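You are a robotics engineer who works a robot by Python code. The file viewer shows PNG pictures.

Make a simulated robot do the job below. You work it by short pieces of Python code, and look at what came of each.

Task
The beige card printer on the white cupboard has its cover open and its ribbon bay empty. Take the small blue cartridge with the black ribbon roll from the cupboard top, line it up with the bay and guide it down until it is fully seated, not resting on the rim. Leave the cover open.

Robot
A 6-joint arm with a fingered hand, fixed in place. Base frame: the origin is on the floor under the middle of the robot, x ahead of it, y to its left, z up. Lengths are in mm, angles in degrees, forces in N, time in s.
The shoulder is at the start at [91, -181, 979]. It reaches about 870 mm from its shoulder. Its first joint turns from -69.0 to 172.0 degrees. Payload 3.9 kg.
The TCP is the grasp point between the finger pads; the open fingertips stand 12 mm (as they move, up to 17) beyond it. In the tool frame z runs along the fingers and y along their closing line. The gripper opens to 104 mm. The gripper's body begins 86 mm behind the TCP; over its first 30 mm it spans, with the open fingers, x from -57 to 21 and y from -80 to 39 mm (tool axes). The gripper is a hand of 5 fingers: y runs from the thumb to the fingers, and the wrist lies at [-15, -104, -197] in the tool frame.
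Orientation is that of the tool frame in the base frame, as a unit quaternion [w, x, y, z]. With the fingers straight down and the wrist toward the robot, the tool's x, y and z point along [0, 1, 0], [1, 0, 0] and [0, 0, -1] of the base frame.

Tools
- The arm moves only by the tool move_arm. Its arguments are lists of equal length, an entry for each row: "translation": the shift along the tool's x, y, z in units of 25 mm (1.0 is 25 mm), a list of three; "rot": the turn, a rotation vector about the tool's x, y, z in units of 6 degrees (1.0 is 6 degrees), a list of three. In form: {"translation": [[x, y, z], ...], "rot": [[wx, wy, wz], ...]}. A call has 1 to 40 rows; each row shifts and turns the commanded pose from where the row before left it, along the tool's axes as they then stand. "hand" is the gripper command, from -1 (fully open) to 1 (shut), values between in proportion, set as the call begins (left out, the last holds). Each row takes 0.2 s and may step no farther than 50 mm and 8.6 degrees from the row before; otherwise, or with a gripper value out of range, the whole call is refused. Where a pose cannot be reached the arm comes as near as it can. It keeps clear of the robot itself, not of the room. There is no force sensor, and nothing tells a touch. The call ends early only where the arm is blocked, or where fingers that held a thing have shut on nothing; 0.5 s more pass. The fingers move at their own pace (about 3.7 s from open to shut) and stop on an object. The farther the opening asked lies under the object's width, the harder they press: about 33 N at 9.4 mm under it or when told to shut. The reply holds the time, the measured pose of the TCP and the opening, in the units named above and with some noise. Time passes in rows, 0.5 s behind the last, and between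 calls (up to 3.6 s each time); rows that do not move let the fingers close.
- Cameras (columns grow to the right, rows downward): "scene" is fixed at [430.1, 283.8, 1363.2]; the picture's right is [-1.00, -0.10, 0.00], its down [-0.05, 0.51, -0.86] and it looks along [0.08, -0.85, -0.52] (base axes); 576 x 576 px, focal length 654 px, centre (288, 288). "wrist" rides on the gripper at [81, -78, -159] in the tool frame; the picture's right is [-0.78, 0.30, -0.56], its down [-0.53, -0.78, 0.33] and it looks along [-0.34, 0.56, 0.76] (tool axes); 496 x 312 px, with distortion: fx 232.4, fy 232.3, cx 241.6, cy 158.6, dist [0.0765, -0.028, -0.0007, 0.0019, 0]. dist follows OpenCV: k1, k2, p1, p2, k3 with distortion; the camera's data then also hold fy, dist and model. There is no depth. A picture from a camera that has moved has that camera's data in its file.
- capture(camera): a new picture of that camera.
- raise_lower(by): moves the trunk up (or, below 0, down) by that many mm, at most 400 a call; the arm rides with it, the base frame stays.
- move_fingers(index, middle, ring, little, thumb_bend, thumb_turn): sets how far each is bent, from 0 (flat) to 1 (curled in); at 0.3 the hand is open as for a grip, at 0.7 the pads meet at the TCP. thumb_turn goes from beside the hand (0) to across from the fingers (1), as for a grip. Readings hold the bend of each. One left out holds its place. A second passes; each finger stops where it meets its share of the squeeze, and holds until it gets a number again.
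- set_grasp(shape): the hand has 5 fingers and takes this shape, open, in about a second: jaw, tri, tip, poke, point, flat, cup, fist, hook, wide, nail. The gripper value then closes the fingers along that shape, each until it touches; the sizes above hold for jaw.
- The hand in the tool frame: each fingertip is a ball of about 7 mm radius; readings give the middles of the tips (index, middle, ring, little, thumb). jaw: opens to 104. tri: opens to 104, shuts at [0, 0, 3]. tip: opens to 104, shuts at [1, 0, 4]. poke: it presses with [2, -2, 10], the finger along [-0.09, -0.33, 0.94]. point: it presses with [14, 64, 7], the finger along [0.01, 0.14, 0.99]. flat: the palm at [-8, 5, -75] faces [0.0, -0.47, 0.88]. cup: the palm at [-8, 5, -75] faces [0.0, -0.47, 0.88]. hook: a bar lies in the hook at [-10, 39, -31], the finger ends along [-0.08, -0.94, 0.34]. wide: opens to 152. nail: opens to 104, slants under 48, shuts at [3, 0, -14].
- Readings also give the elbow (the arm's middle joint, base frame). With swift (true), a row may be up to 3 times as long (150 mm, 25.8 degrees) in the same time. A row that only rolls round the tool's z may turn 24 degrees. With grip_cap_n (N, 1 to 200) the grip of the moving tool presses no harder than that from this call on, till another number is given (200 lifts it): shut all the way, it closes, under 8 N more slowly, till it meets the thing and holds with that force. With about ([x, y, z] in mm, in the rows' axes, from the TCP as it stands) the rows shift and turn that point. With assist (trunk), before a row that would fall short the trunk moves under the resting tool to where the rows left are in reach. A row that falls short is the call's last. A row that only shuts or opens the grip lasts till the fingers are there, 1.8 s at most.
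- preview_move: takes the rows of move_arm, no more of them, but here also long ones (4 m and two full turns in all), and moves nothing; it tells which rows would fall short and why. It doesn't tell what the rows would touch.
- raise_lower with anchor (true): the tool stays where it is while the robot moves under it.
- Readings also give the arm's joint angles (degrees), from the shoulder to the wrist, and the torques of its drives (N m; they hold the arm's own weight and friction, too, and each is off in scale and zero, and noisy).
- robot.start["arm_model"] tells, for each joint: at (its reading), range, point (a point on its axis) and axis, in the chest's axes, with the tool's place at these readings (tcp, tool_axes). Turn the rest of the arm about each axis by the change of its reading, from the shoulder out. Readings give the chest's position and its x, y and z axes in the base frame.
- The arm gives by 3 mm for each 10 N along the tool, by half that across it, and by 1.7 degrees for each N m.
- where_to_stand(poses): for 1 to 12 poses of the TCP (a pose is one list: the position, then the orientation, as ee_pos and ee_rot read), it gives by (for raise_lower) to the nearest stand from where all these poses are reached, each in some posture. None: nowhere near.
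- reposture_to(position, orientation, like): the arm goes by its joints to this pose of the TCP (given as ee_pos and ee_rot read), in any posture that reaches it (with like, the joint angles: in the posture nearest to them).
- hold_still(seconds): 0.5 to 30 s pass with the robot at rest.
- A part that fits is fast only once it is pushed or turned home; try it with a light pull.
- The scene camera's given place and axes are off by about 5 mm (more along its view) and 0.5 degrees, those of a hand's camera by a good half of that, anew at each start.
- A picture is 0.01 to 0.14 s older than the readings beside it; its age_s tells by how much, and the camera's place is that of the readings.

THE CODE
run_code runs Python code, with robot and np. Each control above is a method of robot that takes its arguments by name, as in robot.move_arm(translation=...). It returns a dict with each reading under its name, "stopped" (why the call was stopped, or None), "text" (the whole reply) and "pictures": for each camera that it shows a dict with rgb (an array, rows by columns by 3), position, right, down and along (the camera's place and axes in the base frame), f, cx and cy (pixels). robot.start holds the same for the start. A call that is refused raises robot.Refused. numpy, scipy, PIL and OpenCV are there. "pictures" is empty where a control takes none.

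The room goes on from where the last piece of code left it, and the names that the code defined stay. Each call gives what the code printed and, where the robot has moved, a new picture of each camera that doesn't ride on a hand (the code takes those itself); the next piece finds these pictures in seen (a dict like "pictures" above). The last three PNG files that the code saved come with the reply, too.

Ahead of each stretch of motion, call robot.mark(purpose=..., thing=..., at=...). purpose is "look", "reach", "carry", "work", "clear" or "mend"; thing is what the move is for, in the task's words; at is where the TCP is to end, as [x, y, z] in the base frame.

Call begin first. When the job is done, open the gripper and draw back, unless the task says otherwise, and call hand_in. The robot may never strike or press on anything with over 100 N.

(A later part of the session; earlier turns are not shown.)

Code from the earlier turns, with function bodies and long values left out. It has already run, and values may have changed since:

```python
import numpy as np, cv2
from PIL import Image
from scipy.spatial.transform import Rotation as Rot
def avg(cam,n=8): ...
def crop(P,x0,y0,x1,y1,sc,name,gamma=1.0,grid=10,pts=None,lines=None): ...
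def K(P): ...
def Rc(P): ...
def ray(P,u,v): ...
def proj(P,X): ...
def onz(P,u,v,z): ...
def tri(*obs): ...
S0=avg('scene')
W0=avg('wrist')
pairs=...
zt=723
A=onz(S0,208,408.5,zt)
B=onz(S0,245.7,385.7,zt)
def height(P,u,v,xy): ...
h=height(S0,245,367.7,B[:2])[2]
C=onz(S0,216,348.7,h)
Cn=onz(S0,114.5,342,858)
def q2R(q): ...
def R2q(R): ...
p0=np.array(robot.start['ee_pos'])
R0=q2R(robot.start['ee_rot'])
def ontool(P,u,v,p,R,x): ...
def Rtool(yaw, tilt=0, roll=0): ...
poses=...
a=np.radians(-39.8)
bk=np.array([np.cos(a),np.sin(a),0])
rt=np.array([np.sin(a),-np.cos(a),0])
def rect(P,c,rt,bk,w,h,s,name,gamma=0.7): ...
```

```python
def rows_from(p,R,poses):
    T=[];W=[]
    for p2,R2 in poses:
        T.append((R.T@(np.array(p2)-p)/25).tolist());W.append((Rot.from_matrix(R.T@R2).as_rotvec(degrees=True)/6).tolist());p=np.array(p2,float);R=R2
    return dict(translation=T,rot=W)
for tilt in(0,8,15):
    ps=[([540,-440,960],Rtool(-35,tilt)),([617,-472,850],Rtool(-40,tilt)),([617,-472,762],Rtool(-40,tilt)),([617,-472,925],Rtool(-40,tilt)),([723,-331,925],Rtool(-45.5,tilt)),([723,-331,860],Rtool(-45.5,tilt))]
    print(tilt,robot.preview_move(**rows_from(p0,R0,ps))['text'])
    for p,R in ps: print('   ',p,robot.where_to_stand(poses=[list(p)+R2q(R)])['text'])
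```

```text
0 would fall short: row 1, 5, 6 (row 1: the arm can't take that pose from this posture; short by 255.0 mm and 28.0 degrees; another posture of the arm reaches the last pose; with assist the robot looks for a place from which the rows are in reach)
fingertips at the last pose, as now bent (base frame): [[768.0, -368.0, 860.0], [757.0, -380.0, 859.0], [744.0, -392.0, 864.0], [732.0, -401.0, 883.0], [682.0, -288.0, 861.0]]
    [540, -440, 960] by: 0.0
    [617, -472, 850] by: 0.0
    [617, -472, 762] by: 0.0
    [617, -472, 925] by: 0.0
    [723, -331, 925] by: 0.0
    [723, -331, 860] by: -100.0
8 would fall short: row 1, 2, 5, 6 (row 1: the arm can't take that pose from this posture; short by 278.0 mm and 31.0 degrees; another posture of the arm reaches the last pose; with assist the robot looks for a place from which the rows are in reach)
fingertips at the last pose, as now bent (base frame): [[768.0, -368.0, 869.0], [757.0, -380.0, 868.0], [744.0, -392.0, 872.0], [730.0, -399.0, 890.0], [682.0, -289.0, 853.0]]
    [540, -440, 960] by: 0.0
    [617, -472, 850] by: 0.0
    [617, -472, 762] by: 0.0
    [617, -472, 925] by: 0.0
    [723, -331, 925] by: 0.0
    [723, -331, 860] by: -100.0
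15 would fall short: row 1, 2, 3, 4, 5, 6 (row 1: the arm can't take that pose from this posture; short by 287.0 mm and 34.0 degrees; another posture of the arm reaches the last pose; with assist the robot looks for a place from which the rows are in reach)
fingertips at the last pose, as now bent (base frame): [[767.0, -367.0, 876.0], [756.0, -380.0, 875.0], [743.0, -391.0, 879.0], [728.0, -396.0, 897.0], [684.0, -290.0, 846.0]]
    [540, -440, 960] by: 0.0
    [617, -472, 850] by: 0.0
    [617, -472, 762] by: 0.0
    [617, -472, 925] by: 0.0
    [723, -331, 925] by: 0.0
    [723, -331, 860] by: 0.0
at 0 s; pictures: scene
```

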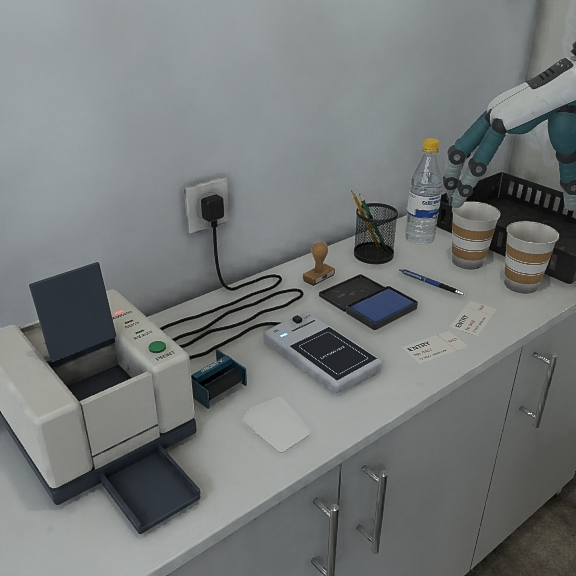

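```python
from scipy.optimize import least_squares
AM=robot.start['arm_model']
at=np.array(AM['at']);rng=np.array(AM['range']);pt=np.array(AM['point']);ax=np.array(AM['axis'])
Cp0=np.array(robot.start['chest position']);CR0=np.array(robot.start['chest axes']).T
idx=[0,1,3,4,5,6]
def fk(q,Cp=None,CR=None,allp=False):
    Cp=Cp0 if Cp is None else Cp; CR=CR0 if CR is None else CR
    R=np.eye(3);t=np.zeros(3);P=[]
    for j,i in enumerate(idx):
        P.append(Cp+CR@(R@pt[i]+t))
        Ri=cv2.Rodrigues(ax[i]/np.linalg.norm(ax[i])*np.radians(q[j]-at[i]))[0]
        t=R@(pt[i]-Ri@pt[i])+t;R=R@Ri
    p=Cp+CR@(R@np.array(AM['tcp'])+t);Rt=CR@R@np.array(AM['tool_axes']).T
    return (p,Rt,P) if allp else (p,Rt)
print(fk(at[idx],allp=True))
def ik(p,R,q0,Cp=None,CR=None,lim=True):
    def f(q):
        a,b=fk(q,Cp,CR);return np.r_[a-p,cv2.Rodrigues(b@R.T)[0].ravel()*300]
    lo,hi=(rng[idx,0],rng[idx,1]) if lim else (-np.full(6,400.),np.full(6,400.))
    r=least_squares(f,np.clip(q0,lo+.01,hi-.01),bounds=(lo,hi),max_nfev=60);return r.x,np.linalg.norm(r.fun)
def allik(p,R,Cp=None,CR=None,n=40):
    g=np.random.default_rng(0);S=[]
    for _ in range(n):
        q,e=ik(np.array(p,float),R,g.uniform(rng[idx,0],rng[idx,1]),Cp,CR)
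        if e<25 and not any(np.abs(q-s[0]).max()<5 for s in S): S.append((q,e))
    return S
tilt=8
for p,R in [(p0,R0),([540,-440,960],Rtool(-35,tilt)),([617,-472,850],Rtool(-40,tilt)),([617,-472,762],Rtool(-40,tilt)),([617,-472,925],Rtool(-40,tilt)),([723,-331,925],Rtool(-45.5,tilt)),([723,-331,860],Rtool(-45.5,tilt))]:
    print(p)
    for q,e in allik(p,R): print('   ',q,round(e,1),'elbow',fk(q,allp=True)[2][2])
```

```text
(array([ 255.87, -355.32, 1096.33]), array([[-0.,  1.,  0.],
       [ 1.,  0., -0.],
       [-0.,  0., -1.]]), [array([  91.61, -111.27,  978.63]), array([  91.56, -180.97,  978.61]), array([ -60.49, -459.19, 1078.1 ]), array([  -3.73, -427.18, 1155.96]), array([ 151.32, -369.99, 1293.56]), array([ 184.46, -370.04, 1249.7 ])])
[ 255.9 -358.9 1093.6]
    [ 86.96 117.91 129.4  130.67 -98.78  34.64] 0.0 elbow [ -42.13 -473.39 1062.52]
    [  82.89  105.37  108.9   -66.22  111.27 -160.31] 0.0 elbow [  24.9  -500.07 1043.1 ]
    [  98.01   99.98  130.55  126.77 -115.     45.43] 6.4 elbow [  40.31 -506.91 1018.13]
[540, -440, 960]
    [  16.12  130.5    97.09  -85.52   51.92 -125.11] 0.0 elbow [ 129.06 -432.61 1192.42]
    [ 19.16 124.76 121.2   74.4  -58.38  81.41] 0.0 elbow [ 118.11 -452.85 1167.87]
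    [  72.89   58.61  102.24 -143.65  114.07 -152.59] 0.0 elbow [ 249.48 -463.52  903.44]
[617, -472, 850]
    [ -11.68  138.24   83.59  -85.39   34.72 -113.21] 0.0 elbow [ 240.3  -401.39 1177.96]
    [  62.27   30.27   96.94    3.16 -102.85   28.03] 0.0 elbow [ 311.85 -347.89  794.16]
    [ -9.39 132.29 107.15  61.47 -41.66 101.02] 0.0 elbow [ 221.05 -425.79 1162.31]
    [  62.69   50.39   91.18 -156.75   97.37 -152.08] 0.0 elbow [ 260.72 -436.01  849.15]
[617, -472, 762]
    [-23.45 140.37  84.1  -98.6   27.55 -94.42] 0.0 elbow [ 283.19 -392.08 1149.39]
    [ 49.87  30.53  97.4    3.38 -92.26  33.73] 0.0 elbow [ 266.71 -349.16  751.8 ]
    [-21.81 129.84 105.39  44.5  -38.87 116.68] 0.0 elbow [ 250.63 -435.12 1121.97]
    [  50.3    50.75   91.52 -156.42   86.65 -146.29] 0.0 elbow [ 228.15 -437.3   817.2 ]
[617, -472, 925]
    [  -4.7   139.32   80.13  -74.93   40.87 -125.89] 0.0 elbow [ 216.61 -396.71 1198.32]
    [  74.99   28.07   92.34   -0.33 -109.52   21.59] 0.0 elbow [ 352.26 -336.78  843.79]
    [ -2.07 138.13 104.65  77.87 -42.15  88.46] 0.0 elbow [ 204.81 -401.87 1199.58]
    [  75.3    47.41   88.25 -161.2   105.79 -159.14] 0.0 elbow [ 295.81 -424.68  882.13]
[723, -331, 925]
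    [  86.36   16.14   77.18  162.86  105.98 -158.25] 0.0 elbow [ 397.78 -273.06  888.23]
    [ 87.13   1.68  66.87 -29.27 -98.98  29.65] 0.0 elbow [ 411.03 -190.78  887.71]
[723, -331, 860]
    [  77.94   16.46   80.4   164.    101.99 -154.74] 2.9 elbow [ 380.78 -274.81  844.59]
    [ 78.47   1.73  70.86 -28.83 -95.01  32.13] 0.0 elbow [ 393.69 -191.04  840.66]
at 0 s; pictures: none, as the robot has not moved
```

```python
print('back edge',onz(S0,146,316,723),onz(S0,350,236,723),'front edge',onz(S0,150,574,723),onz(S0,575,297,723))
for tgt in([605,-462,880],[600,-455,900]):
  Rt=Rtool(-40,8)
  q1,e=ik(np.array(tgt,float),Rt,np.array([62,30,97,3,-103,28.]));print(q1,e)
  for s in np.linspace(0,1,11):
    p,R,P=fk(at[idx]*(1-s)+q1*s,allp=True);print(round(s,1),p,'z',R[:,2],'y',R[:,1],'elb',P[2],'wr',P[5])
print(proj(W0,[p0+R0@np.array(t) for t in [[0,0,0],[0,0,100]]]))
```

```text
back edge [ 771.94 -652.4   723.  ] [  417.3  -1003.01   723.  ] front edge [ 624.09 -152.22  723.  ] [  -1.12 -790.18  723.  ]
[  65.46   29.69   99.63    2.42 -108.38   26.58] 3.410605131648481e-13
0.0 [ 255.87 -355.32 1096.33] z [ 0. -0. -1.] y [1. 0. 0.] elb [ -60.49 -459.19 1078.1 ] wr [ 184.46 -370.04 1249.7 ]
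0.1 [ 300.52 -388.56 1109.09] z [ 0.09 -0.04 -0.99] y [ 1.   -0.01  0.09] elb [ -14.42 -484.52 1062.58] wr [ 215.07 -396.38 1255.62]
0.2 [ 346.27 -418.75 1116.22] z [ 0.18 -0.07 -0.98] y [ 0.98 -0.03  0.18] elb [  33.49 -501.86 1042.54] wr [ 248.53 -421.18 1255.07]
0.3 [ 391.85 -445.83 1115.84] z [ 0.24 -0.08 -0.97] y [ 0.97 -0.08  0.25] elb [  81.77 -510.74 1018.4 ] wr [ 284.4  -443.33 1247.3 ]
0.4 [ 436.15 -469.2  1106.46] z [ 0.29 -0.08 -0.95] y [ 0.94 -0.14  0.3 ] elb [ 128.96 -510.94  990.77] wr [ 322.04 -461.49 1231.98]
0.5 [ 478.   -487.78 1087.31] z [ 0.31 -0.08 -0.95] y [ 0.92 -0.22  0.33] elb [ 173.71 -502.45  960.47] wr [ 360.57 -474.18 1209.22]
0.6 [ 516.12 -500.14 1058.47] z [ 0.32 -0.08 -0.94] y [ 0.89 -0.3   0.33] elb [ 214.74 -485.5   928.44] wr [ 398.87 -479.95 1179.64]
0.7 [ 549.13 -504.76 1020.96] z [ 0.3  -0.08 -0.95] y [ 0.87 -0.39  0.31] elb [ 250.98 -460.52  895.76] wr [ 435.71 -477.55 1144.38]
0.8 [ 575.66 -500.36  976.79] z [ 0.25 -0.08 -0.96] y [ 0.83 -0.48  0.26] elb [ 281.51 -428.18  863.6 ] wr [ 469.77 -466.06 1105.03]
0.9 [ 594.55 -486.15  928.71] z [ 0.19 -0.09 -0.98] y [ 0.8  -0.57  0.2 ] elb [ 305.67 -389.33  833.14] wr [ 499.83 -445.   1063.51]
1.0 [ 605. -462.  880.] z [ 0.11 -0.09 -0.99] y [ 0.76 -0.64  0.14] elb [ 323.01 -344.99  805.57] wr [ 524.85 -414.39 1021.93]
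[  68.37   28.56  100.22    1.   -111.56   24.99] 2.5421149729252077e-13
0.0 [ 255.87 -355.32 1096.33] z [ 0. -0. -1.] y [1. 0. 0.] elb [ -60.49 -459.19 1078.1 ] wr [ 184.46 -370.04 1249.7 ]
0.1 [ 299.47 -389.34 1109.41] z [ 0.09 -0.05 -0.99] y [ 1.   -0.    0.09] elb [ -14.3  -484.78 1061.79] wr [ 213.84 -396.42 1255.88]
0.2 [ 344.15 -420.06 1117.28] z [ 0.18 -0.08 -0.98] y [ 0.98 -0.03  0.18] elb [  33.98 -502.18 1041.37] wr [ 246.07 -421.1  1255.89]
0.3 [ 388.68 -447.36 1118.  ] z [ 0.25 -0.09 -0.96] y [ 0.96 -0.07  0.25] elb [  82.89 -510.91 1017.31] wr [ 280.78 -442.97 1249.05]
0.4 [ 431.99 -470.62 1110.09] z [ 0.29 -0.1  -0.95] y [ 0.94 -0.14  0.3 ] elb [ 130.97 -510.73  990.21] wr [ 317.42 -460.67 1235.03]
0.5 [ 472.99 -488.7  1092.77] z [ 0.32 -0.1  -0.94] y [ 0.92 -0.21  0.33] elb [ 176.85 -501.66  960.88] wr [ 355.16 -472.72 1214.  ]
0.6 [ 510.49 -500.15 1066.12] z [ 0.32 -0.1  -0.94] y [ 0.89 -0.3   0.33] elb [ 219.23 -483.93  930.22] wr [ 392.96 -477.66 1186.6 ]
0.7 [ 543.19 -503.48 1031.19] z [ 0.3  -0.1  -0.95] y [ 0.86 -0.39  0.31] elb [ 256.99 -458.03  899.26] wr [ 429.6  -474.24 1153.98]
0.8 [ 569.75 -497.42  989.95] z [ 0.25 -0.09 -0.96] y [ 0.83 -0.48  0.27] elb [ 289.15 -424.65  869.08] wr [ 463.78 -461.59 1117.71]
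0.9 [ 588.97 -481.27  945.14] z [ 0.19 -0.09 -0.98] y [ 0.8  -0.56  0.21] elb [ 314.98 -384.7   840.79] wr [ 494.24 -439.28 1079.68]
1.0 [ 600. -455.  900.] z [ 0.11 -0.09 -0.99] y [ 0.76 -0.64  0.14] elb [ 333.95 -339.25  815.49] wr [ 519.85 -407.39 1041.93]
[[236.98 199.47]
 [189.62 216.74]]
at 0 s; pictures: none, as the robot has not moved
```

```python
robot.mark(purpose='reach',thing='small blue cartridge',at=[617,-472,762])
r=robot.set_grasp(shape='tri');print(r['text'])
S1=avg('scene',4);crop(S1,430,60,576,220,6,'a.png',0.7)
r=robot.reposture_to(position=[608,-464,875],orientation=R2q(Rtool(-40,8)),like=[64.5,30,0,99,2.5,-107,27]);print(r['text'])
W1=avg('wrist');r1=r
crop(W1,0,0,496,312,3,'w.png',0.7,grid=20)
```

```text
time: 0.9
ee_pos: [256.4, -358.8, 1093.9]
ee_rot: [-0.001, 0.707, 0.708, 0.0]
grip_width: 102.2
shape: tri
bend: [0.31, 0.3, 0.92, 0.92, 0.3, 0.97]
fingertips: [[9.5, 57.9, 2.9], [-9.0, 59.0, 3.1], [-25.2, -7.1, -49.9], [-36.0, -9.3, -56.0], [-0.5, -58.9, 2.0]]
joint angles: [84.2, 123.0, 0.0, 129.1, 132.6, -94.4, 31.9]
joint torques: [-2.07, 4.96, 0.05, -4.3, -1.0, 0.66, 0.0]
elbow: [-60.4, -456.9, 1081.3]
trunk travel left (down, up): [-107.0, 350.0]
chest position: [54.4, -3.2, 990.0]
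chest axes: [[0.9499, 0.0011, -0.3127], [0.0, 1.0, 0.0035], [0.3127, -0.0034, 0.9498]]
time: 5.8
ee_pos: [608.3, -464.0, 874.9]
ee_rot: [0.063, 0.904, 0.421, 0.029]
grip_width: 102.2
shape: tri
bend: [0.31, 0.3, 0.95, 0.96, 0.3, 0.97]
fingertips: [[9.5, 57.9, 2.9], [-9.0, 59.0, 3.1], [-24.7, -7.8, -54.5], [-36.7, -7.9, -62.1], [-0.5, -59.2, 2.3]]
joint angles: [-3.9, 132.9, 0.0, 110.5, 65.1, -44.9, 98.5]
joint torques: [11.36, 10.62, 0.03, -4.51, -0.89, -0.07, -0.04]
elbow: [204.3, -425.0, 1174.5]
trunk travel left (down, up): [-107.0, 350.0]
chest position: [57.4, -3.8, 990.3]
chest axes: [[0.9492, 0.0011, -0.3147], [0.0, 1.0, 0.0035], [0.3147, -0.0033, 0.9492]]
at 6 s; pictures: scene, a.png, w.png
```

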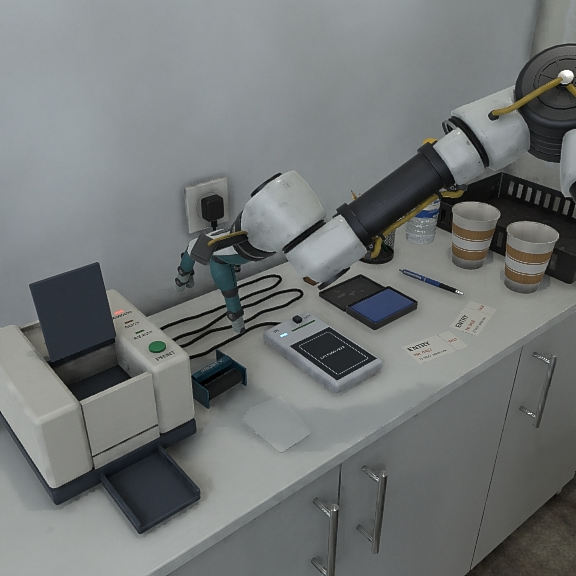

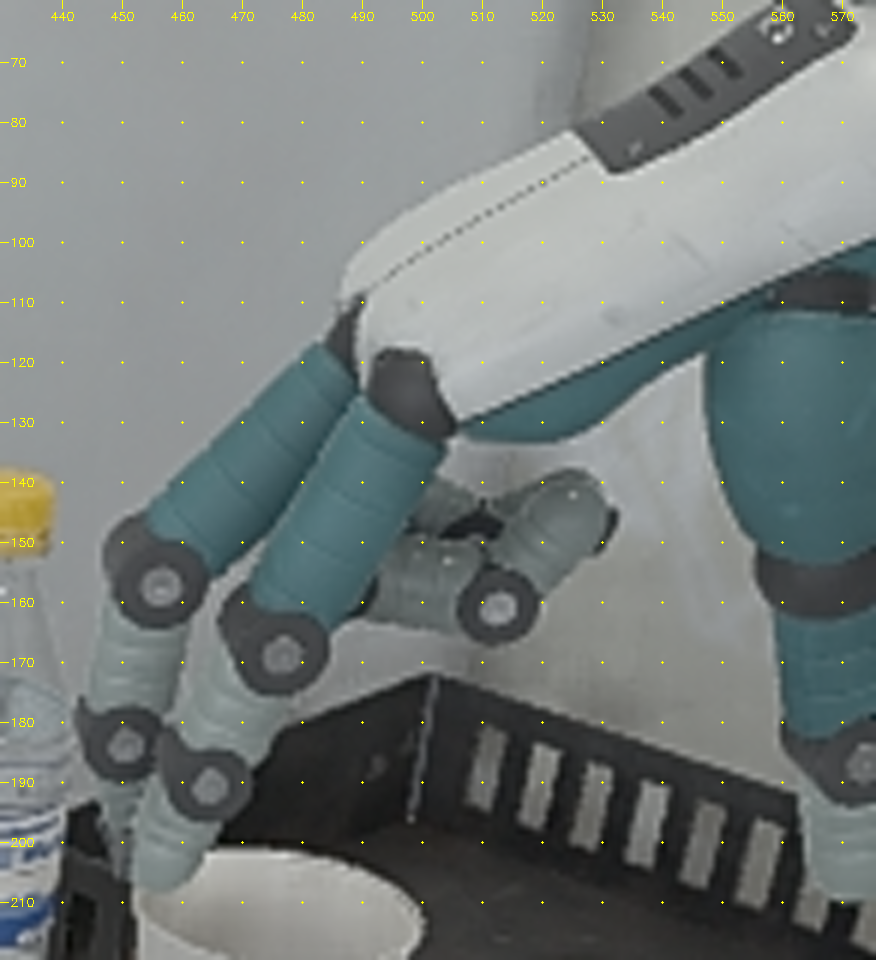

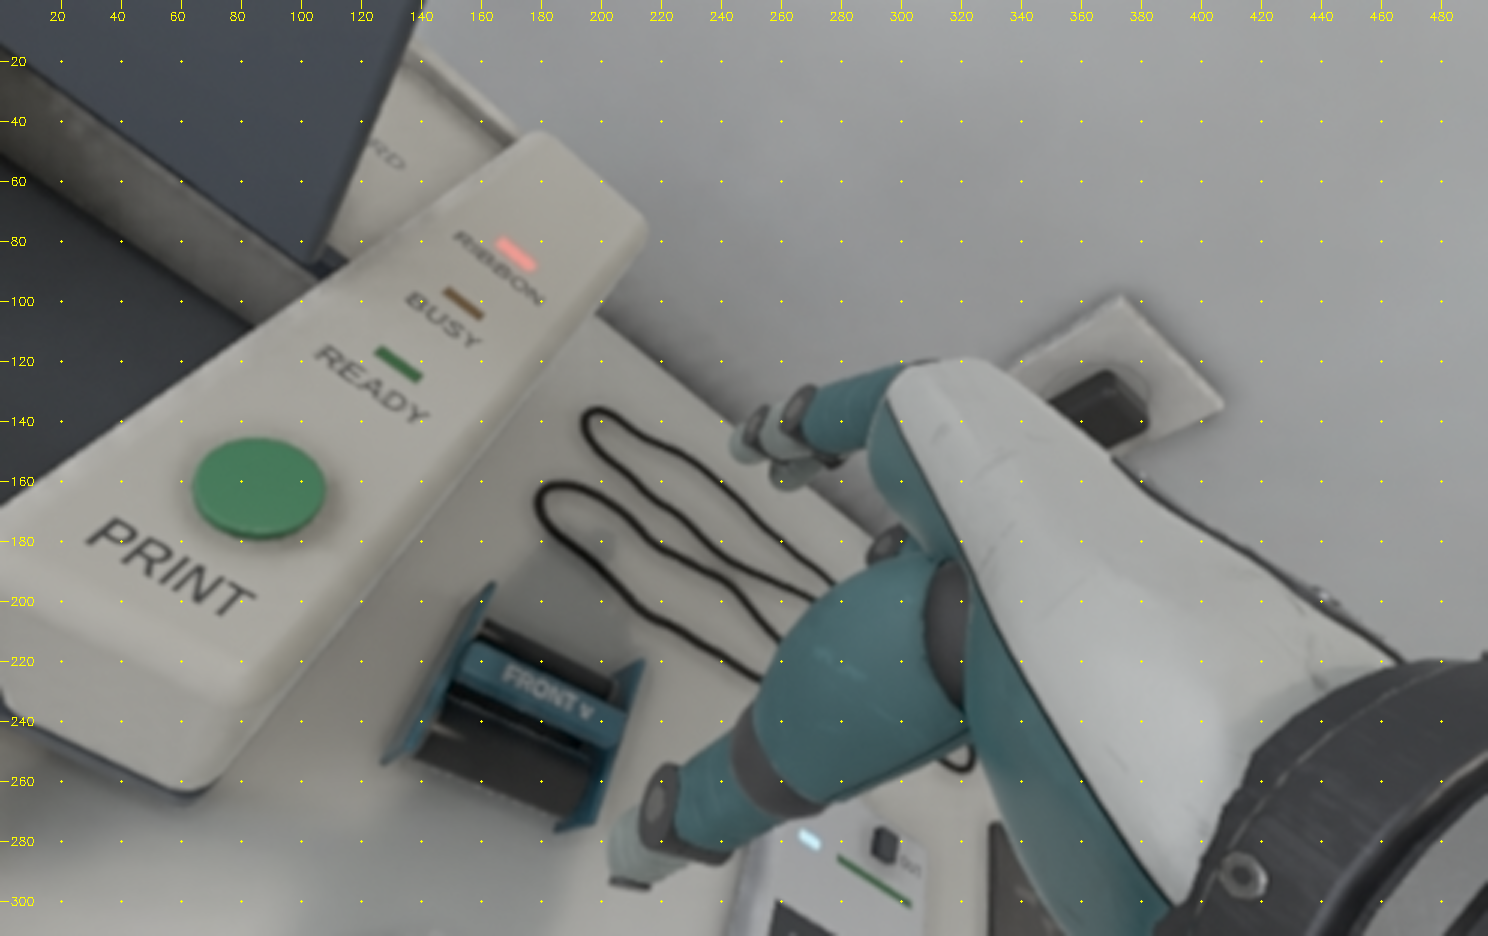

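```python
Cp1=np.array(r['chest position']);CR1=np.array(r['chest axes']).T
qc=np.array(r['joint angles'])[idx]
print(fk(qc,Cp1,CR1))
for z in(925,860):
  for tilt in(0,8,15):
    for roll in(0,-10,-20,10,20,30):
        R=Rtool(-45.5,tilt,roll)
        q,e=ik(np.array([720,-329,z]),R,qc,Cp1,CR1,lim=False)
        print(z,tilt,roll,q,round(e,1))
print('trunk')
for d in([0,0,-100],[50,0,-100],[-50,0,-100],[0,0,100],[0,0,200],[-50,0,100]):
    q,e=ik(np.array([720,-329,860]),Rtool(-45.5,8),qc,Cp1+d,CR1,lim=False);print(d,q,round(e,1))
```

```text
(array([ 608.59, -460.92,  878.61]), array([[ 0.64,  0.76,  0.11],
       [ 0.76, -0.64, -0.09],
       [-0.  ,  0.14, -0.99]]))
925 0 0 [-23.66 175.24  76.21 135.98 -40.75  70.3 ] 0.0
925 0 -10 [-28.47 178.37  67.95 136.6  -51.11  64.62] 0.0
925 0 -20 [-34.19 180.87  58.76 135.41 -61.4   59.16] 0.0
925 0 10 [-19.62 171.27  84.01 132.18 -30.29  77.67] 0.0
925 0 20 [-16.21 165.6   91.93 119.78 -20.03  91.47] 0.0
925 0 30 [-13.6  155.39  98.9   85.25 -13.04 122.35] 0.0
925 8 0 [-20.36 174.64  87.63 113.54 -34.92  91.72] 0.0
925 8 -10 [-24.87 178.9   79.54 120.75 -44.72  81.43] 0.0
925 8 -20 [-30.18 181.87  70.83 123.43 -54.99  73.65] 0.0
925 8 10 [-16.66 168.3   94.93  98.46 -26.68 107.17] 0.0
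925 8 20 [-14.1  159.54 100.09  75.06 -21.55 127.8 ] 0.0
925 8 30 [-13.02 150.11 102.    49.05 -18.68 149.59] 0.0
925 15 0 [-18.75 173.15  94.82  92.17 -35.26 111.17] 0.0
925 15 -10 [-22.94 178.7   87.47 104.78 -43.08  97.63] 0.0
925 15 -20 [-28.05 182.39  79.   111.64 -52.56  87.19] 0.0
925 15 10 [-15.67 165.54 100.3   74.   -30.13 127.44] 0.0
925 15 20 [-13.86 156.82 103.31  53.41 -27.24 144.21] 0.0
925 15 30 [-13.3  148.24 103.92  32.29 -25.18 161.08] 0.0
860 0 0 [-27.68 173.81  82.55 124.74 -33.52  82.68] 0.0
860 0 -10 [-32.15 177.64  74.19 129.53 -44.05  74.11] 0.0
860 0 -20 [-37.5  180.5   65.12 130.71 -54.69  67.37] 0.0
860 0 10 [-23.98 168.22  90.56 111.96 -23.67  96.89] 0.0
860 0 20 [-21.26 159.34  97.04  84.56 -16.82 121.79] 0.0
860 0 30 [-20.35 149.22  98.96  51.01 -13.31 150.72] 0.0
860 8 0 [-25.27 172.01  92.22  97.21 -31.82 108.08] 0.0
860 8 -10 [-29.4  177.54  84.44 110.27 -40.34  93.83] 0.0
860 8 -20 [-34.48 181.22  75.6  116.82 -50.37  83.46] 0.0
860 8 10 [-22.28 164.26  98.01  76.94 -26.14 126.5 ] 0.0
860 8 20 [-20.7  155.41 100.88  53.46 -22.99 146.22] 0.0
860 8 30 [-20.49 147.04 100.85  29.04 -20.74 166.8 ] 0.0
860 15 0 [-24.59 170.55  97.38  77.69 -35.46 125.63] 0.0
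860 15 -10 [-28.27 177.04  90.83  93.71 -41.45 110.33] 0.0
860 15 -20 [-33.09 181.52  82.47 104.25 -49.97  97.58] 0.0
860 15 10 [-22.2  162.55 101.54  58.45 -32.08 141.73] 0.0
860 15 20 [-21.1  154.16 103.29  38.53 -30.16 157.42] 0.0
860 15 30 [-21.18 146.43 102.79  18.24 -28.59 173.74] 0.0
trunk
[0, 0, -100] [-18.46 175.83  83.71 121.56 -37.83  83.22] 0.0
[50, 0, -100] [ -9.46 173.27  99.29 110.52 -35.74  93.83] 0.0
[-50, 0, -100] [-29.31 177.52  63.31 132.38 -43.51  71.36] 0.0
[0, 0, 100] [-35.92 168.71  92.61  75.69 -30.85 129.26] 0.0
[0, 0, 200] [-49.31 167.69  86.33  62.3  -30.74 143.67] 0.0
[-50, 0, 100] [-43.77 173.11  76.09  95.22 -29.34 111.92] 0.0
at 6 s; pictures: none, as the robot has not moved
```

```python
import time
from scipy.spatial.transform import Slerp
for tilt,sh in((0,255),(8,278),(15,287)):
    tg=np.array([540,-440,960.]);s=1-sh/np.linalg.norm(tg-p0)
    R=Slerp([0,1],Rot.from_matrix([R0,Rtool(-35,tilt)]))(s).as_matrix()
    print(tilt,ik(p0+(tg-p0)*s+[0,3.5,2.7],R,at[idx]))
qA=np.array([70,15,85,-10,-100,30.]);qB=np.array([75,25,82,175,100,-155.])
off=np.array([0.3,3.1,3.7])
t=time.time()
for p in([720,-329,860],[720,-329,925],[690,-360,925],[660,-380,925],[690,-360,860],[660,-380,860],[660,-380,800],[690,-360,800],[720,-329,800],[660,-380,760],[720,-380,860],[760,-400,860]):
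  for tilt in(0,8,15):
    R=Rtool(-45,tilt)
    a=ik(np.array(p)+off,R,qA,Cp1,CR1,lim=False)[0];b=ik(np.array(p)+off,R,qB,Cp1,CR1,lim=False)[0];c=ik(np.array(p)+off,R,qc,Cp1,CR1,lim=False)[0]
    print(p,tilt,'A',a.round(),'Bq4',b[3].round(),'upq2',c[1].round(),robot.where_to_stand(poses=[list(p)+R2q(R)])['text'])
print(time.time()-t)
```

```text
0 (array([  85.04,   97.93,  132.32,  113.16, -110.06,   49.12]), np.float64(1.9245070093723329))
8 (array([  89.68,   99.26,  132.57,  117.48, -110.72,   47.69]), np.float64(1.2407483333759963))
15 (array([  91.57,   99.74,  132.66,  119.1 , -110.97,   47.1 ]), np.float64(0.7707563455081212))
[720, -329, 860] 0 A [  83.    3.   66.  -23. -101.   32.] Bq4 169.0 upq2 174.0 by: -100.0
[720, -329, 860] 8 A [ 78.   1.  73. -29. -96.  31.] Bq4 165.0 upq2 172.0 by: -100.0
[720, -329, 860] 15 A [ 74.  -1.  78. -34. -91.  31.] Bq4 161.0 upq2 171.0 by: 0.0
[720, -329, 925] 0 A [  92.    3.   61.  -24. -105.   30.] Bq4 166.0 upq2 176.0 by: 0.0
[720, -329, 925] 8 A [  87.    1.   69.  -30. -100.   29.] Bq4 163.0 upq2 175.0 by: 0.0
[720, -329, 925] 15 A [ 82.  -0.  75. -34. -96.  28.] Bq4 160.0 upq2 174.0 by: 0.0
[690, -360, 925] 0 A [  88.    7.   70.  -21. -109.   26.] Bq4 172.0 upq2 170.0 by: 0.0
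[690, -360, 925] 8 A [  84.    5.   77.  -26. -104.   25.] Bq4 169.0 upq2 168.0 by: 0.0
[690, -360, 925] 15 A [ 79.   4.  83. -31. -99.  25.] Bq4 166.0 upq2 166.0 by: 0.0
[660, -380, 925] 0 A [  85.   11.   78.  -18. -114.   24.] Bq4 177.0 upq2 165.0 by: 0.0
[660, -380, 925] 8 A [  80.    9.   85.  -23. -109.   23.] Bq4 175.0 upq2 162.0 by: 0.0
[660, -380, 925] 15 A [  76.    8.   90.  -27. -104.   22.] Bq4 173.0 upq2 159.0 by: 0.0
[690, -360, 860] 0 A [  79.    7.   75.  -20. -105.   29.] Bq4 175.0 upq2 168.0 by: 0.0
[690, -360, 860] 8 A [  74.    6.   81.  -25. -100.   28.] Bq4 172.0 upq2 165.0 by: 0.0
[690, -360, 860] 15 A [ 70.   4.  86. -30. -95.  28.] Bq4 168.0 upq2 163.0 by: 0.0
[660, -380, 860] 0 A [  76.   11.   83.  -16. -110.   27.] Bq4 181.0 upq2 161.0 by: 0.0
[660, -380, 860] 8 A [  71.   10.   89.  -22. -104.   27.] Bq4 178.0 upq2 158.0 by: 0.0
[660, -380, 860] 15 A [ 67.   8.  94. -26. -99.  26.] Bq4 175.0 upq2 156.0 by: 0.0
[660, -380, 800] 0 A [  68.   11.   85.  -15. -105.   30.] Bq4 183.0 upq2 158.0 by: 0.0
[660, -380, 800] 8 A [ 63.  10.  91. -21. -99.  30.] Bq4 180.0 upq2 155.0 by: 0.0
[660, -380, 800] 15 A [ 59.   8.  94. -26. -93.  31.] Bq4 176.0 upq2 154.0 by: 0.0
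[690, -360, 800] 0 A [  72.    8.   77.  -19. -101.   32.] Bq4 177.0 upq2 165.0 by: 0.0
[690, -360, 800] 8 A [ 67.   6.  83. -24. -95.  32.] Bq4 173.0 upq2 162.0 by: 0.0
[690, -360, 800] 15 A [ 63.   4.  87. -30. -89.  32.] Bq4 169.0 upq2 161.0 by: 0.0
[720, -329, 800] 0 A [ 76.   3.  68. -23. -97.  34.] Bq4 171.0 upq2 172.0 by: -100.0
[720, -329, 800] 8 A [ 71.   1.  74. -29. -91.  34.] Bq4 166.0 upq2 170.0 by: -100.0
[720, -329, 800] 15 A [ 67.  -1.  78. -34. -86.  35.] Bq4 162.0 upq2 169.0 by: 0.0
[660, -380, 760] 0 A [  63.   11.   86.  -14. -101.   33.] Bq4 184.0 upq2 156.0 by: 0.0
[660, -380, 760] 8 A [ 58.  10.  90. -20. -94.  33.] Bq4 180.0 upq2 154.0 by: 0.0
[660, -380, 760] 15 A [ 54.   8.  94. -26. -88.  34.] Bq4 175.0 upq2 154.0 by: 0.0
[720, -380, 860] 0 A [ 84.   9.  64. -18. -99.  30.] Bq4 174.0 upq2 168.0 by: -100.0
[720, -380, 860] 8 A [ 79.   8.  71. -23. -95.  30.] Bq4 171.0 upq2 165.0 by: -100.0
[720, -380, 860] 15 A [ 74.   6.  77. -28. -90.  30.] Bq4 168.0 upq2 163.0 by: 0.0
[760, -400, 860] 0 A [ 93.  10.  44. -18. -88.  32.] Bq4 171.0 upq2 169.0 by: -100.0
[760, -400, 860] 8 A [ 86.   9.  55. -23. -86.  32.] Bq4 169.0 upq2 167.0 by: -100.0
[760, -400, 860] 15 A [ 81.   8.  62. -27. -82.  33.] Bq4 167.0 upq2 164.0 by: -100.0
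6.6291420459747314
at 6 s; pictures: scene
```

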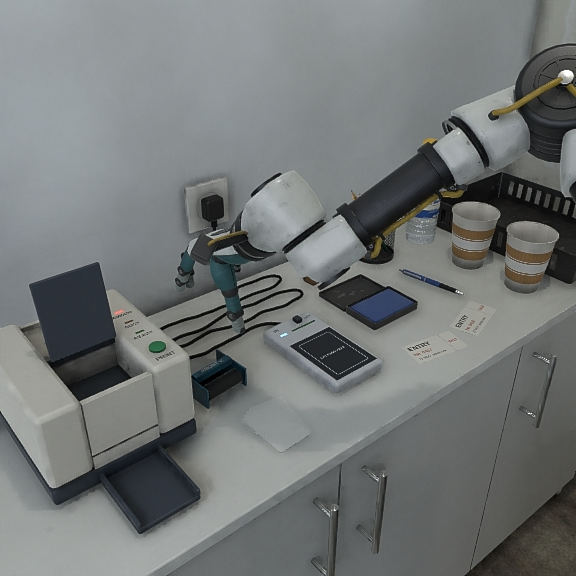

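```python
pb=np.array([np.cos(np.radians(-45.3)),np.sin(np.radians(-45.3)),0]);pr=np.array([pb[1],-pb[0],0])
PO=np.array([692.5,-304.7,0])
def PF(X): X=np.array(X)-PO;return np.array([X@pr,X@pb,X[2]])
def show(qa,qb):
    for s in np.linspace(0,1,11):
        p,R,P=fk(qa*(1-s)+qb*s,Cp1,CR1,allp=True);p=p-off
        print(round(s,1),'tcp',PF(p).round(),'z',np.array([R[:,2]@pr,R[:,2]@pb,R[2,2]]),'cam',PF(p+R@[81,-78,-159]).round(),'elb',PF(P[2]).round(),'wr',PF(P[5]).round())
print('wall',PF([772,-652,723]),'edge',PF([624,-152,723]),'cart',PF([617,-472,763]))
for tgt,tilt in(([608,-464,875],8),([612,-468,830],8),([612,-468,830],15)):
    qa=ik(np.array(tgt)+off,Rtool(-40,tilt),qA,Cp1,CR1)[0];print('A',tgt,qa);show(qc,qa)
qb=ik(np.array([612,-468,830])+off,Rtool(-40,8),np.array([62,50,91,-157,97,-152.]),Cp1,CR1)[0];print('B',qb);show(qc,qb)
q0=ik(np.array([610,-465,930])+off,Rtool(-40,8),qc,Cp1,CR1)[0]
qa=ik(np.array([700,-330,950])+off,Rtool(-45,8),qA,Cp1,CR1)[0];print('carry',q0,qa);show(q0,qa)
```

```text
wall [187.78 302.78 723.  ] edge [ -58.72 -156.72  723.  ] cart [171.34  65.81 763.  ]
A [608, -464, 875] [  65.37   29.44   99.78    2.16 -108.36   26.64]
0.0 tcp [172.  54. 875.] z [-0.01  0.14 -0.99] cam [ 100.  -53. 1021.] elb [ 429. -256. 1176.] wr [ 193.  -39. 1020.]
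0.1 tcp [215.  79. 902.] z [-0.01  0.22 -0.97] cam [ 142.  -38. 1039.] elb [ 481. -257. 1143.] wr [ 235.  -25. 1039.]
0.2 tcp [255.  98. 917.] z [-0.01  0.29 -0.96] cam [ 179.  -27. 1046.] elb [ 520. -257. 1098.] wr [ 272.  -16. 1047.]
0.3 tcp [289. 110. 921.] z [ 0.01  0.33 -0.94] cam [ 209.  -17. 1044.] elb [ 544. -256. 1046.] wr [ 302.  -10. 1046.]
0.4 tcp [313. 118. 915.] z [ 0.02  0.35 -0.94] cam [ 228.  -10. 1036.] elb [ 551. -253.  990.] wr [ 322.   -6. 1038.]
0.5 tcp [323. 120. 903.] z [ 0.02  0.35 -0.94] cam [ 235.   -5. 1024.] elb [ 540. -247.  936.] wr [ 329.   -3. 1025.]
0.6 tcp [319. 119. 888.] z [ 0.03  0.33 -0.94] cam [ 230.   -3. 1011.] elb [ 513. -241.  886.] wr [ 324.   -3. 1012.]
0.7 tcp [300. 112. 874.] z [ 0.02  0.3  -0.95] cam [ 212.   -5. 1002.] elb [ 471. -234.  846.] wr [ 305.   -4. 1003.]
0.8 tcp [267. 100. 865.] z [ 0.01  0.25 -0.97] cam [182. -12. 999.] elb [ 417. -228.  818.] wr [276. -10. 999.]
0.9 tcp [223.  81. 865.] z [-0.    0.2  -0.98] cam [ 144.  -28. 1005.] elb [ 355. -226.  804.] wr [ 237.  -21. 1005.]
1.0 tcp [172.  54. 875.] z [-0.01  0.14 -0.99] cam [ 101.  -53. 1022.] elb [ 288. -230.  804.] wr [ 193.  -38. 1021.]
A [612, -468, 830] [  58.57   30.49  100.17    3.51 -102.68   30.02]
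0.0 tcp [172.  54. 875.] z [-0.01  0.14 -0.99] cam [ 100.  -53. 1021.] elb [ 429. -256. 1176.] wr [ 193.  -39. 1020.]
0.1 tcp [213.  78. 896.] z [-0.01  0.21 -0.98] cam [ 140.  -38. 1035.] elb [ 479. -255. 1142.] wr [ 233.  -25. 1034.]
0.2 tcp [251.  96. 906.] z [-0.01  0.27 -0.96] cam [ 176.  -27. 1038.] elb [ 518. -255. 1098.] wr [ 269.  -15. 1039.]
0.3 tcp [283. 108. 906.] z [-0.    0.31 -0.95] cam [ 205.  -18. 1033.] elb [ 542. -254. 1047.] wr [ 298.   -9. 1034.]
0.4 tcp [305. 116. 898.] z [ 0.    0.33 -0.94] cam [ 224.  -11. 1021.] elb [ 550. -252.  992.] wr [ 317.   -4. 1022.]
0.5 tcp [315. 119. 882.] z [ 0.01  0.33 -0.94] cam [ 231.   -6. 1006.] elb [ 542. -249.  936.] wr [ 325.   -2. 1007.]
0.6 tcp [312. 118. 864.] z [ 0.01  0.32 -0.95] cam [226.  -4. 990.] elb [ 519. -245.  885.] wr [320.  -1. 991.]
0.7 tcp [295. 112. 846.] z [ 0.01  0.29 -0.96] cam [209.  -6. 976.] elb [ 481. -241.  842.] wr [303.  -3. 977.]
0.8 tcp [264. 101. 833.] z [ 0.01  0.24 -0.97] cam [181. -12. 968.] elb [ 431. -238.  808.] wr [275.  -8. 968.]
0.9 tcp [222.  84. 827.] z [-0.    0.19 -0.98] cam [144. -26. 967.] elb [ 373. -238.  788.] wr [237. -17. 967.]
1.0 tcp [172.  59. 830.] z [-0.01  0.14 -0.99] cam [101. -47. 977.] elb [ 309. -243.  781.] wr [193. -33. 976.]
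A [612, -468, 830] [ 53.53  30.72 104.87  -0.03 -96.96  32.  ]
0.0 tcp [172.  54. 875.] z [-0.01  0.14 -0.99] cam [ 100.  -53. 1021.] elb [ 429. -256. 1176.] wr [ 193.  -39. 1020.]
0.1 tcp [209.  75. 891.] z [-0.02  0.21 -0.98] cam [ 138.  -42. 1030.] elb [ 478. -254. 1142.] wr [ 231.  -27. 1030.]
0.2 tcp [242.  91. 898.] z [-0.02  0.26 -0.96] cam [ 171.  -33. 1030.] elb [ 516. -254. 1098.] wr [ 264.  -19. 1031.]
0.3 tcp [269. 102. 896.] z [-0.01  0.31 -0.95] cam [ 197.  -27. 1023.] elb [ 540. -253. 1046.] wr [ 290.  -14. 1024.]
0.4 tcp [288. 109. 888.] z [-0.01  0.34 -0.94] cam [ 213.  -23. 1010.] elb [ 550. -252.  991.] wr [ 306.  -11. 1012.]
0.5 tcp [296. 112. 875.] z [-0.    0.36 -0.93] cam [219. -21. 995.] elb [ 544. -251.  935.] wr [312. -11. 997.]
0.6 tcp [292. 112. 860.] z [-0.    0.36 -0.93] cam [214. -21. 979.] elb [ 523. -249.  883.] wr [308. -12. 981.]
0.7 tcp [277. 107. 846.] z [-0.    0.35 -0.94] cam [199. -24. 966.] elb [ 488. -247.  837.] wr [292. -16. 968.]
0.8 tcp [251.  97. 834.] z [-0.    0.33 -0.94] cam [174. -32. 958.] elb [ 441. -247.  801.] wr [267. -23. 959.]
0.9 tcp [215.  81. 828.] z [-0.01  0.3  -0.95] cam [141. -45. 957.] elb [ 385. -249.  776.] wr [234. -33. 957.]
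1.0 tcp [172.  59. 830.] z [-0.02  0.26 -0.97] cam [102. -64. 963.] elb [ 323. -255.  764.] wr [195. -49. 963.]
B [  59.     51.54   94.07 -155.39   96.6  -149.1 ]
0.0 tcp [172.  54. 875.] z [-0.01  0.14 -0.99] cam [ 100.  -53. 1021.] elb [ 429. -256. 1176.] wr [ 193.  -39. 1020.]
0.1 tcp [140.  73. 942.] z [-0.03  0.46 -0.89] cam [ 132.  -99. 1032.] elb [ 472. -258. 1152.] wr [ 199.  -38. 1060.]
0.2 tcp [ 120.   71. 1006.] z [-0.14  0.78 -0.6 ] cam [ 186. -112. 1016.] elb [ 508. -260. 1120.] wr [ 210.  -50. 1088.]
0.3 tcp [ 107.   48. 1056.] z [-0.35  0.92 -0.16] cam [ 239.  -84. 1001.] elb [ 534. -260. 1082.] wr [ 224.  -69. 1099.]
0.4 tcp [  97.   11. 1079.] z [-0.59  0.77  0.25] cam [ 274.  -39. 1012.] elb [ 548. -258. 1040.] wr [ 235.  -86. 1093.]
0.5 tcp [  89.  -27. 1067.] z [-0.82  0.4   0.41] cam [ 282.   -9. 1047.] elb [ 552. -254.  996.] wr [ 243.  -97. 1073.]
0.6 tcp [  84.  -48. 1021.] z [-0.97  0.03  0.25] cam [ 265.  -10. 1082.] elb [ 543. -247.  954.] wr [ 243.  -97. 1045.]
0.7 tcp [ 86. -40. 957.] z [-0.98 -0.14 -0.16] cam [ 225.  -32. 1092.] elb [ 523. -239.  915.] wr [ 237.  -87. 1016.]
0.8 tcp [101.  -8. 894.] z [-0.8  -0.09 -0.59] cam [ 176.  -52. 1068.] elb [ 493. -230.  883.] wr [226. -69. 993.]
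0.9 tcp [132.  32. 849.] z [-0.45  0.05 -0.89] cam [ 130.  -56. 1023.] elb [ 455. -221.  858.] wr [211. -49. 979.]
1.0 tcp [172.  59. 830.] z [-0.01  0.14 -0.99] cam [101. -47. 977.] elb [ 409. -214.  842.] wr [193. -33. 976.]
carry [  0.76 138.19 107.49  77.96 -44.01  89.11] [  88.06    1.36   72.94  -29.97 -104.85   25.98]
0.0 tcp [171.  56. 930.] z [-0.01  0.14 -0.99] cam [ 100.  -51. 1077.] elb [ 421. -279. 1205.] wr [ 192.  -36. 1076.]
0.1 tcp [233.  99. 972.] z [-0.05  0.27 -0.96] cam [ 165.  -23. 1107.] elb [ 489. -273. 1160.] wr [ 257.  -11. 1103.]
0.2 tcp [295. 131. 989.] z [-0.07  0.36 -0.93] cam [ 224.    0. 1114.] elb [ 535. -267. 1097.] wr [ 317.    7. 1108.]
0.3 tcp [346. 155. 981.] z [-0.07  0.42 -0.9 ] cam [ 268.   22. 1101.] elb [ 553. -258. 1024.] wr [ 362.   22. 1092.]
0.4 tcp [373. 170. 953.] z [-0.06  0.44 -0.89] cam [ 290.   42. 1073.] elb [ 541. -246.  952.] wr [ 382.   35. 1061.]
0.5 tcp [370. 178. 915.] z [-0.06  0.42 -0.9 ] cam [ 282.   58. 1041.] elb [ 502. -233.  889.] wr [ 374.   45. 1027.]
0.6 tcp [335. 178. 881.] z [-0.06  0.37 -0.93] cam [ 245.   68. 1014.] elb [ 439. -221.  844.] wr [336.  51. 999.]
0.7 tcp [270. 166. 861.] z [-0.06  0.3  -0.95] cam [ 182.   65. 1002.] elb [ 360. -216.  822.] wr [273.  48. 989.]
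0.8 tcp [186. 139. 865.] z [-0.06  0.23 -0.97] cam [ 100.   43. 1011.] elb [ 274. -221.  825.] wr [ 193.   31. 1001.]
0.9 tcp [ 96.  92. 895.] z [-0.04  0.17 -0.98] cam [  13.   -3. 1044.] elb [ 190. -240.  850.] wr [ 106.   -7. 1038.]
1.0 tcp [ 12.  23. 950.] z [-0.    0.14 -0.99] cam [ -68.  -77. 1097.] elb [ 116. -277.  892.] wr [  26.  -71. 1096.]
at 6 s; pictures: none, as the robot has not moved
```

```python
W1=avg('wrist',16)
crop(W1,120,185,220,285,12,'a.png',0.55)
crop(W1,0,0,220,200,6,'b.png',0.7)
crop(W1,240,250,340,312,10,'c.png',0.8)
for n,p in(('stamp',(319,277)),('cup1',(469,262)),('cup2',(521,285)),('pens',(374,254))): print(n,PF(onz(S0,*p,723)))
```

```text
stamp [516.25 212.27 723.  ]
cup1 [792.01  65.21 723.  ]
cup2 [794.69 -54.36 723.  ]
pens [667.53 211.2  723.  ]
at 6 s; pictures: a.png, b.png, c.png
```

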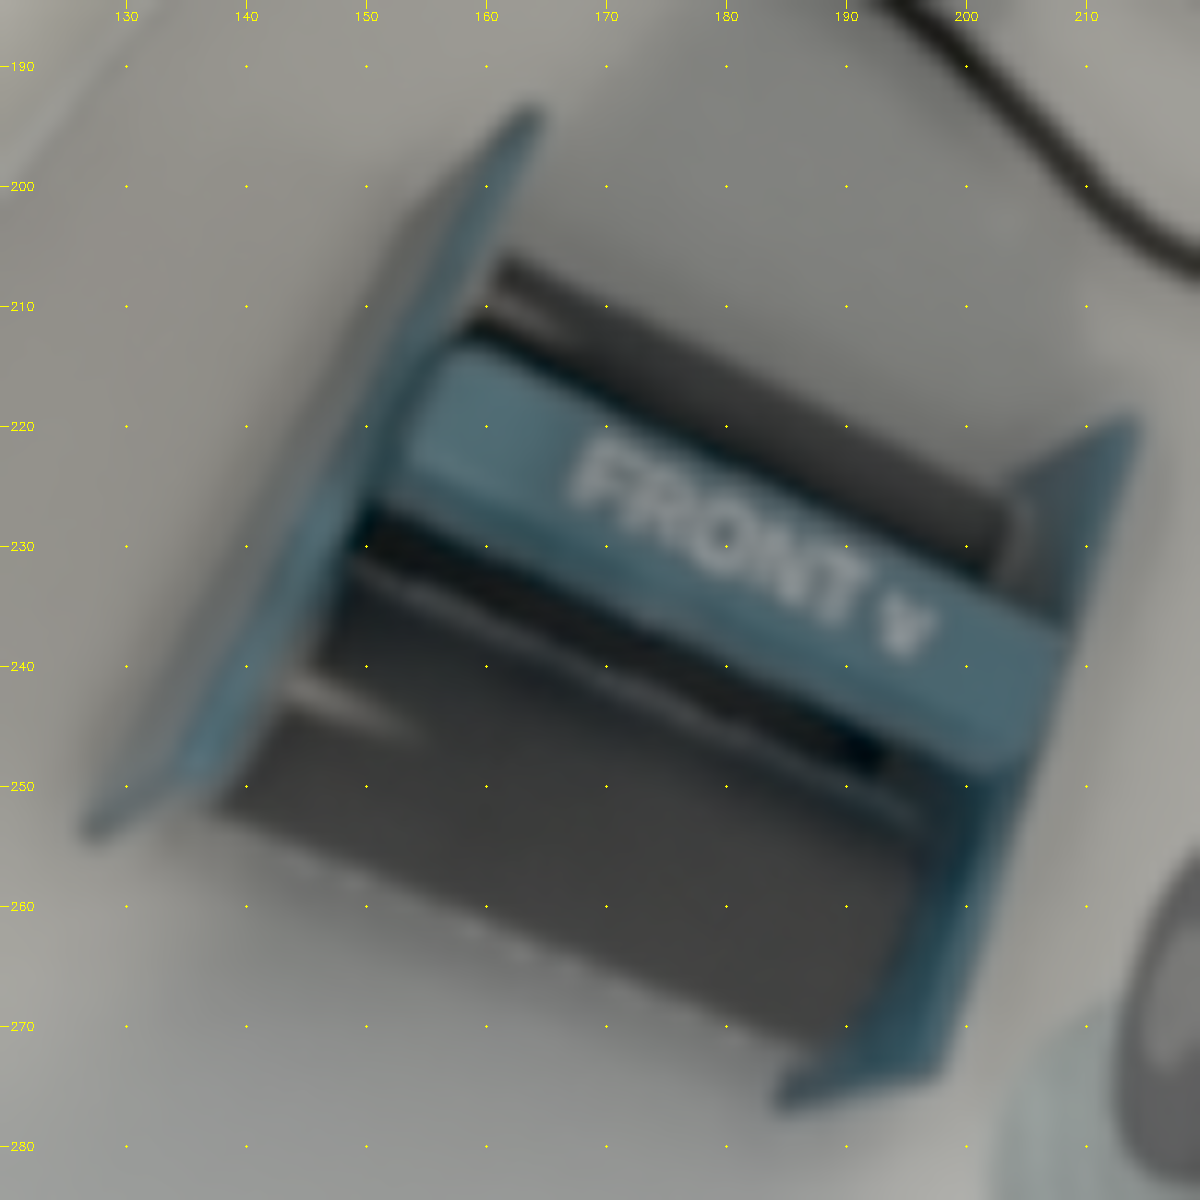

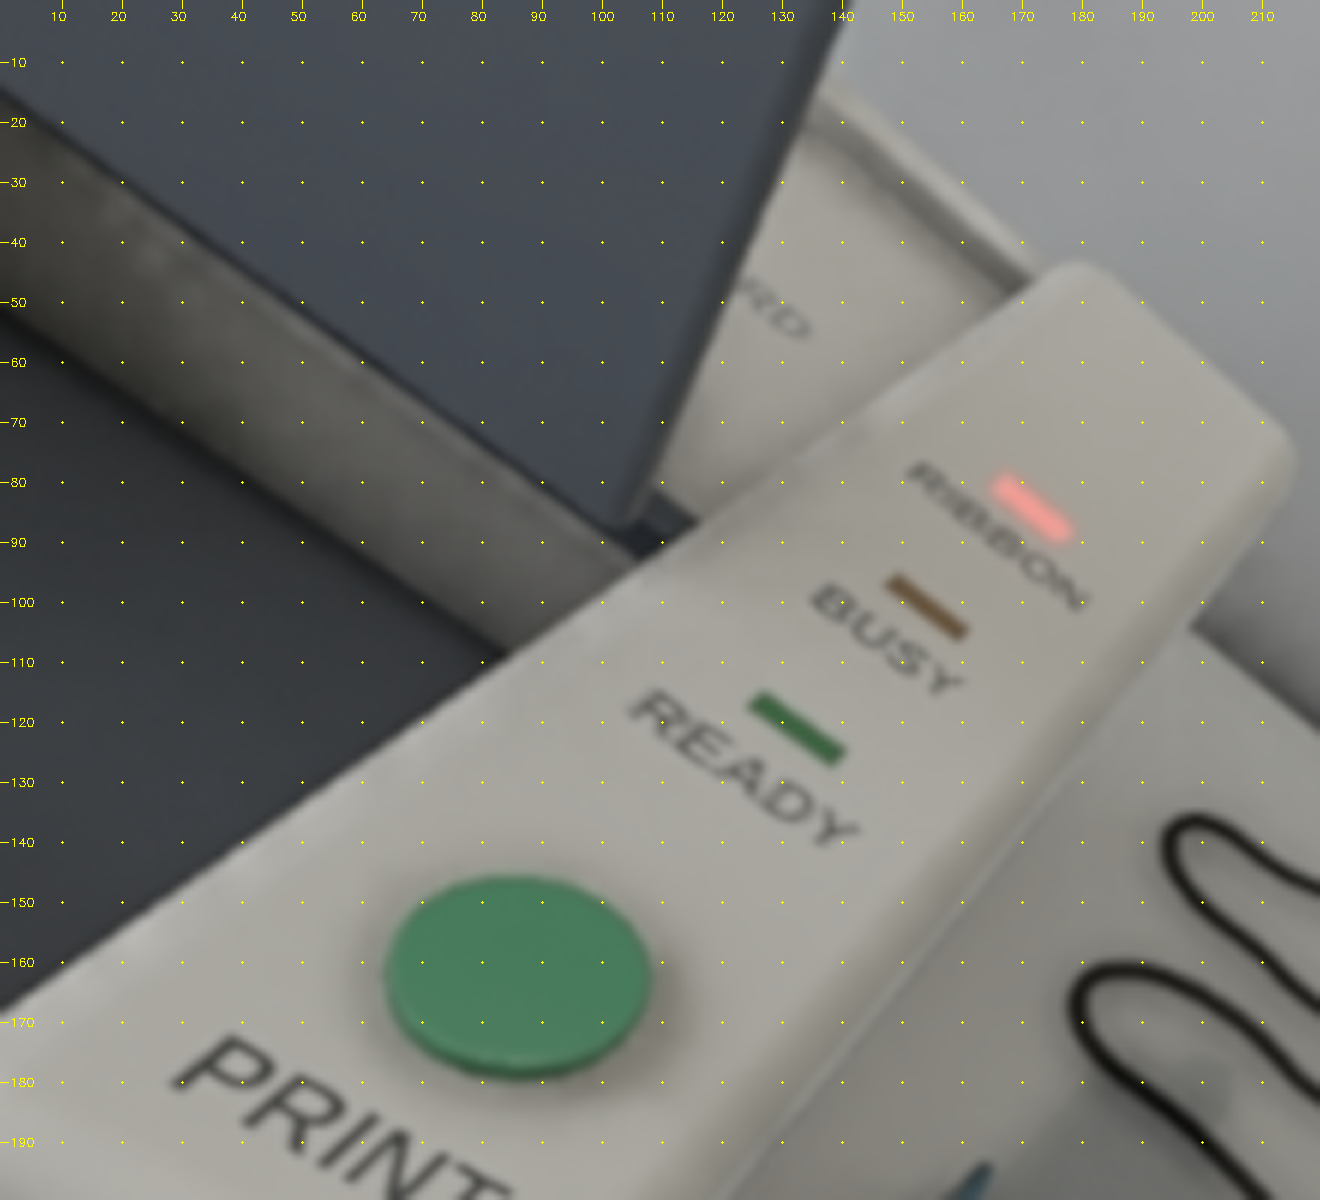

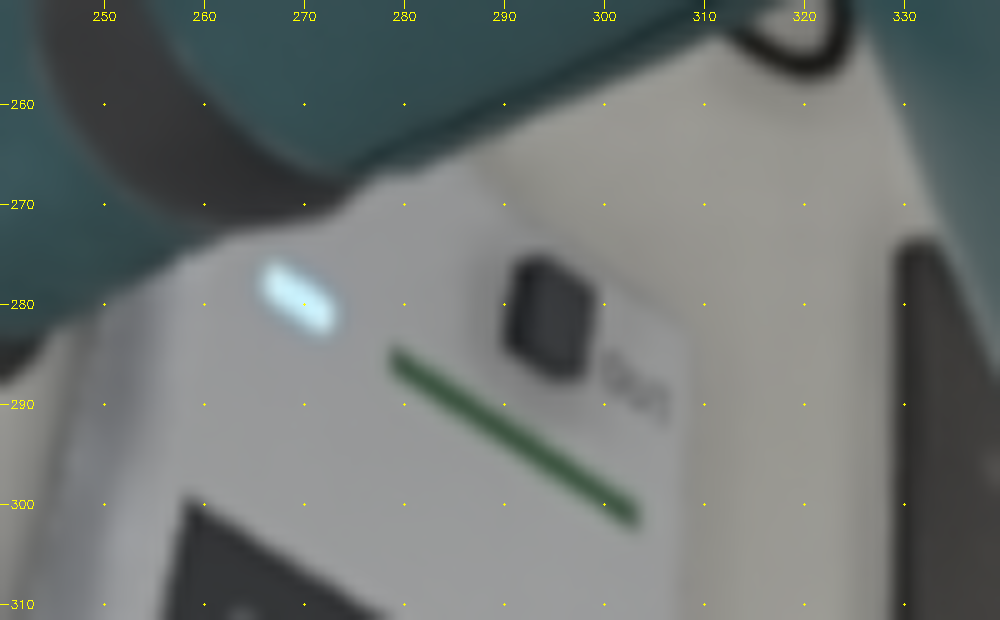

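```python
def pose(r): return np.array(r['ee_pos']),q2R(r['ee_rot'])
p1,R1=pose(r1)
def ballines(P,c,rad=7,col=(255,0,0)):
    d=c-P['position'];d/=np.linalg.norm(d);a=np.cross(d,[0,0,1.]);a/=np.linalg.norm(a);b=np.cross(d,a)
    uv=proj(P,[c+rad*(a*np.cos(t)+b*np.sin(t)) for t in np.linspace(0,2*np.pi,25)])
    return [(uv[i],uv[i+1],col) for i in range(24)]
tips=[p1+R1@np.array(t) for t in r1['fingertips']]
L=sum([ballines(W1,t) for t in tips],[])
crop(W1,230,120,300,180,14,'a.png',0.7,lines=L)
crop(W1,190,245,260,305,14,'b.png',0.7,lines=L)
S2=avg('scene')
crop(S2,165,250,265,345,11,'c.png',0.7,lines=sum([ballines(S2,t) for t in tips],[]))
print(proj(W1,tips),proj(S2,tips))
print(R1.T@(W1['position']-p1),R0.T@(W0['position']-p0))
print([robot.capture(camera='wrist')['pictures']['wrist']['position'] for _ in range(4)])
```

```text
[[247.28 143.13]
 [261.9  152.81]
 [309.51 212.72]
 [331.75 219.82]
 [210.48 278.42]] [[180.24 289.51]
 [190.2  284.58]
 [230.26 270.07]
 [237.35 262.47]
 [239.39 328.9 ]]
[  79.95  -78.75 -158.78] [  79.16  -78.59 -159.08]
[array([ 583.3, -338.4, 1021.2]), array([ 583.3, -338.4, 1021.2]), array([ 583.3, -338.4, 1021.2]), array([ 583.3, -338.4, 1021.2])]
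at 6 s; pictures: a.png, b.png, c.png
```

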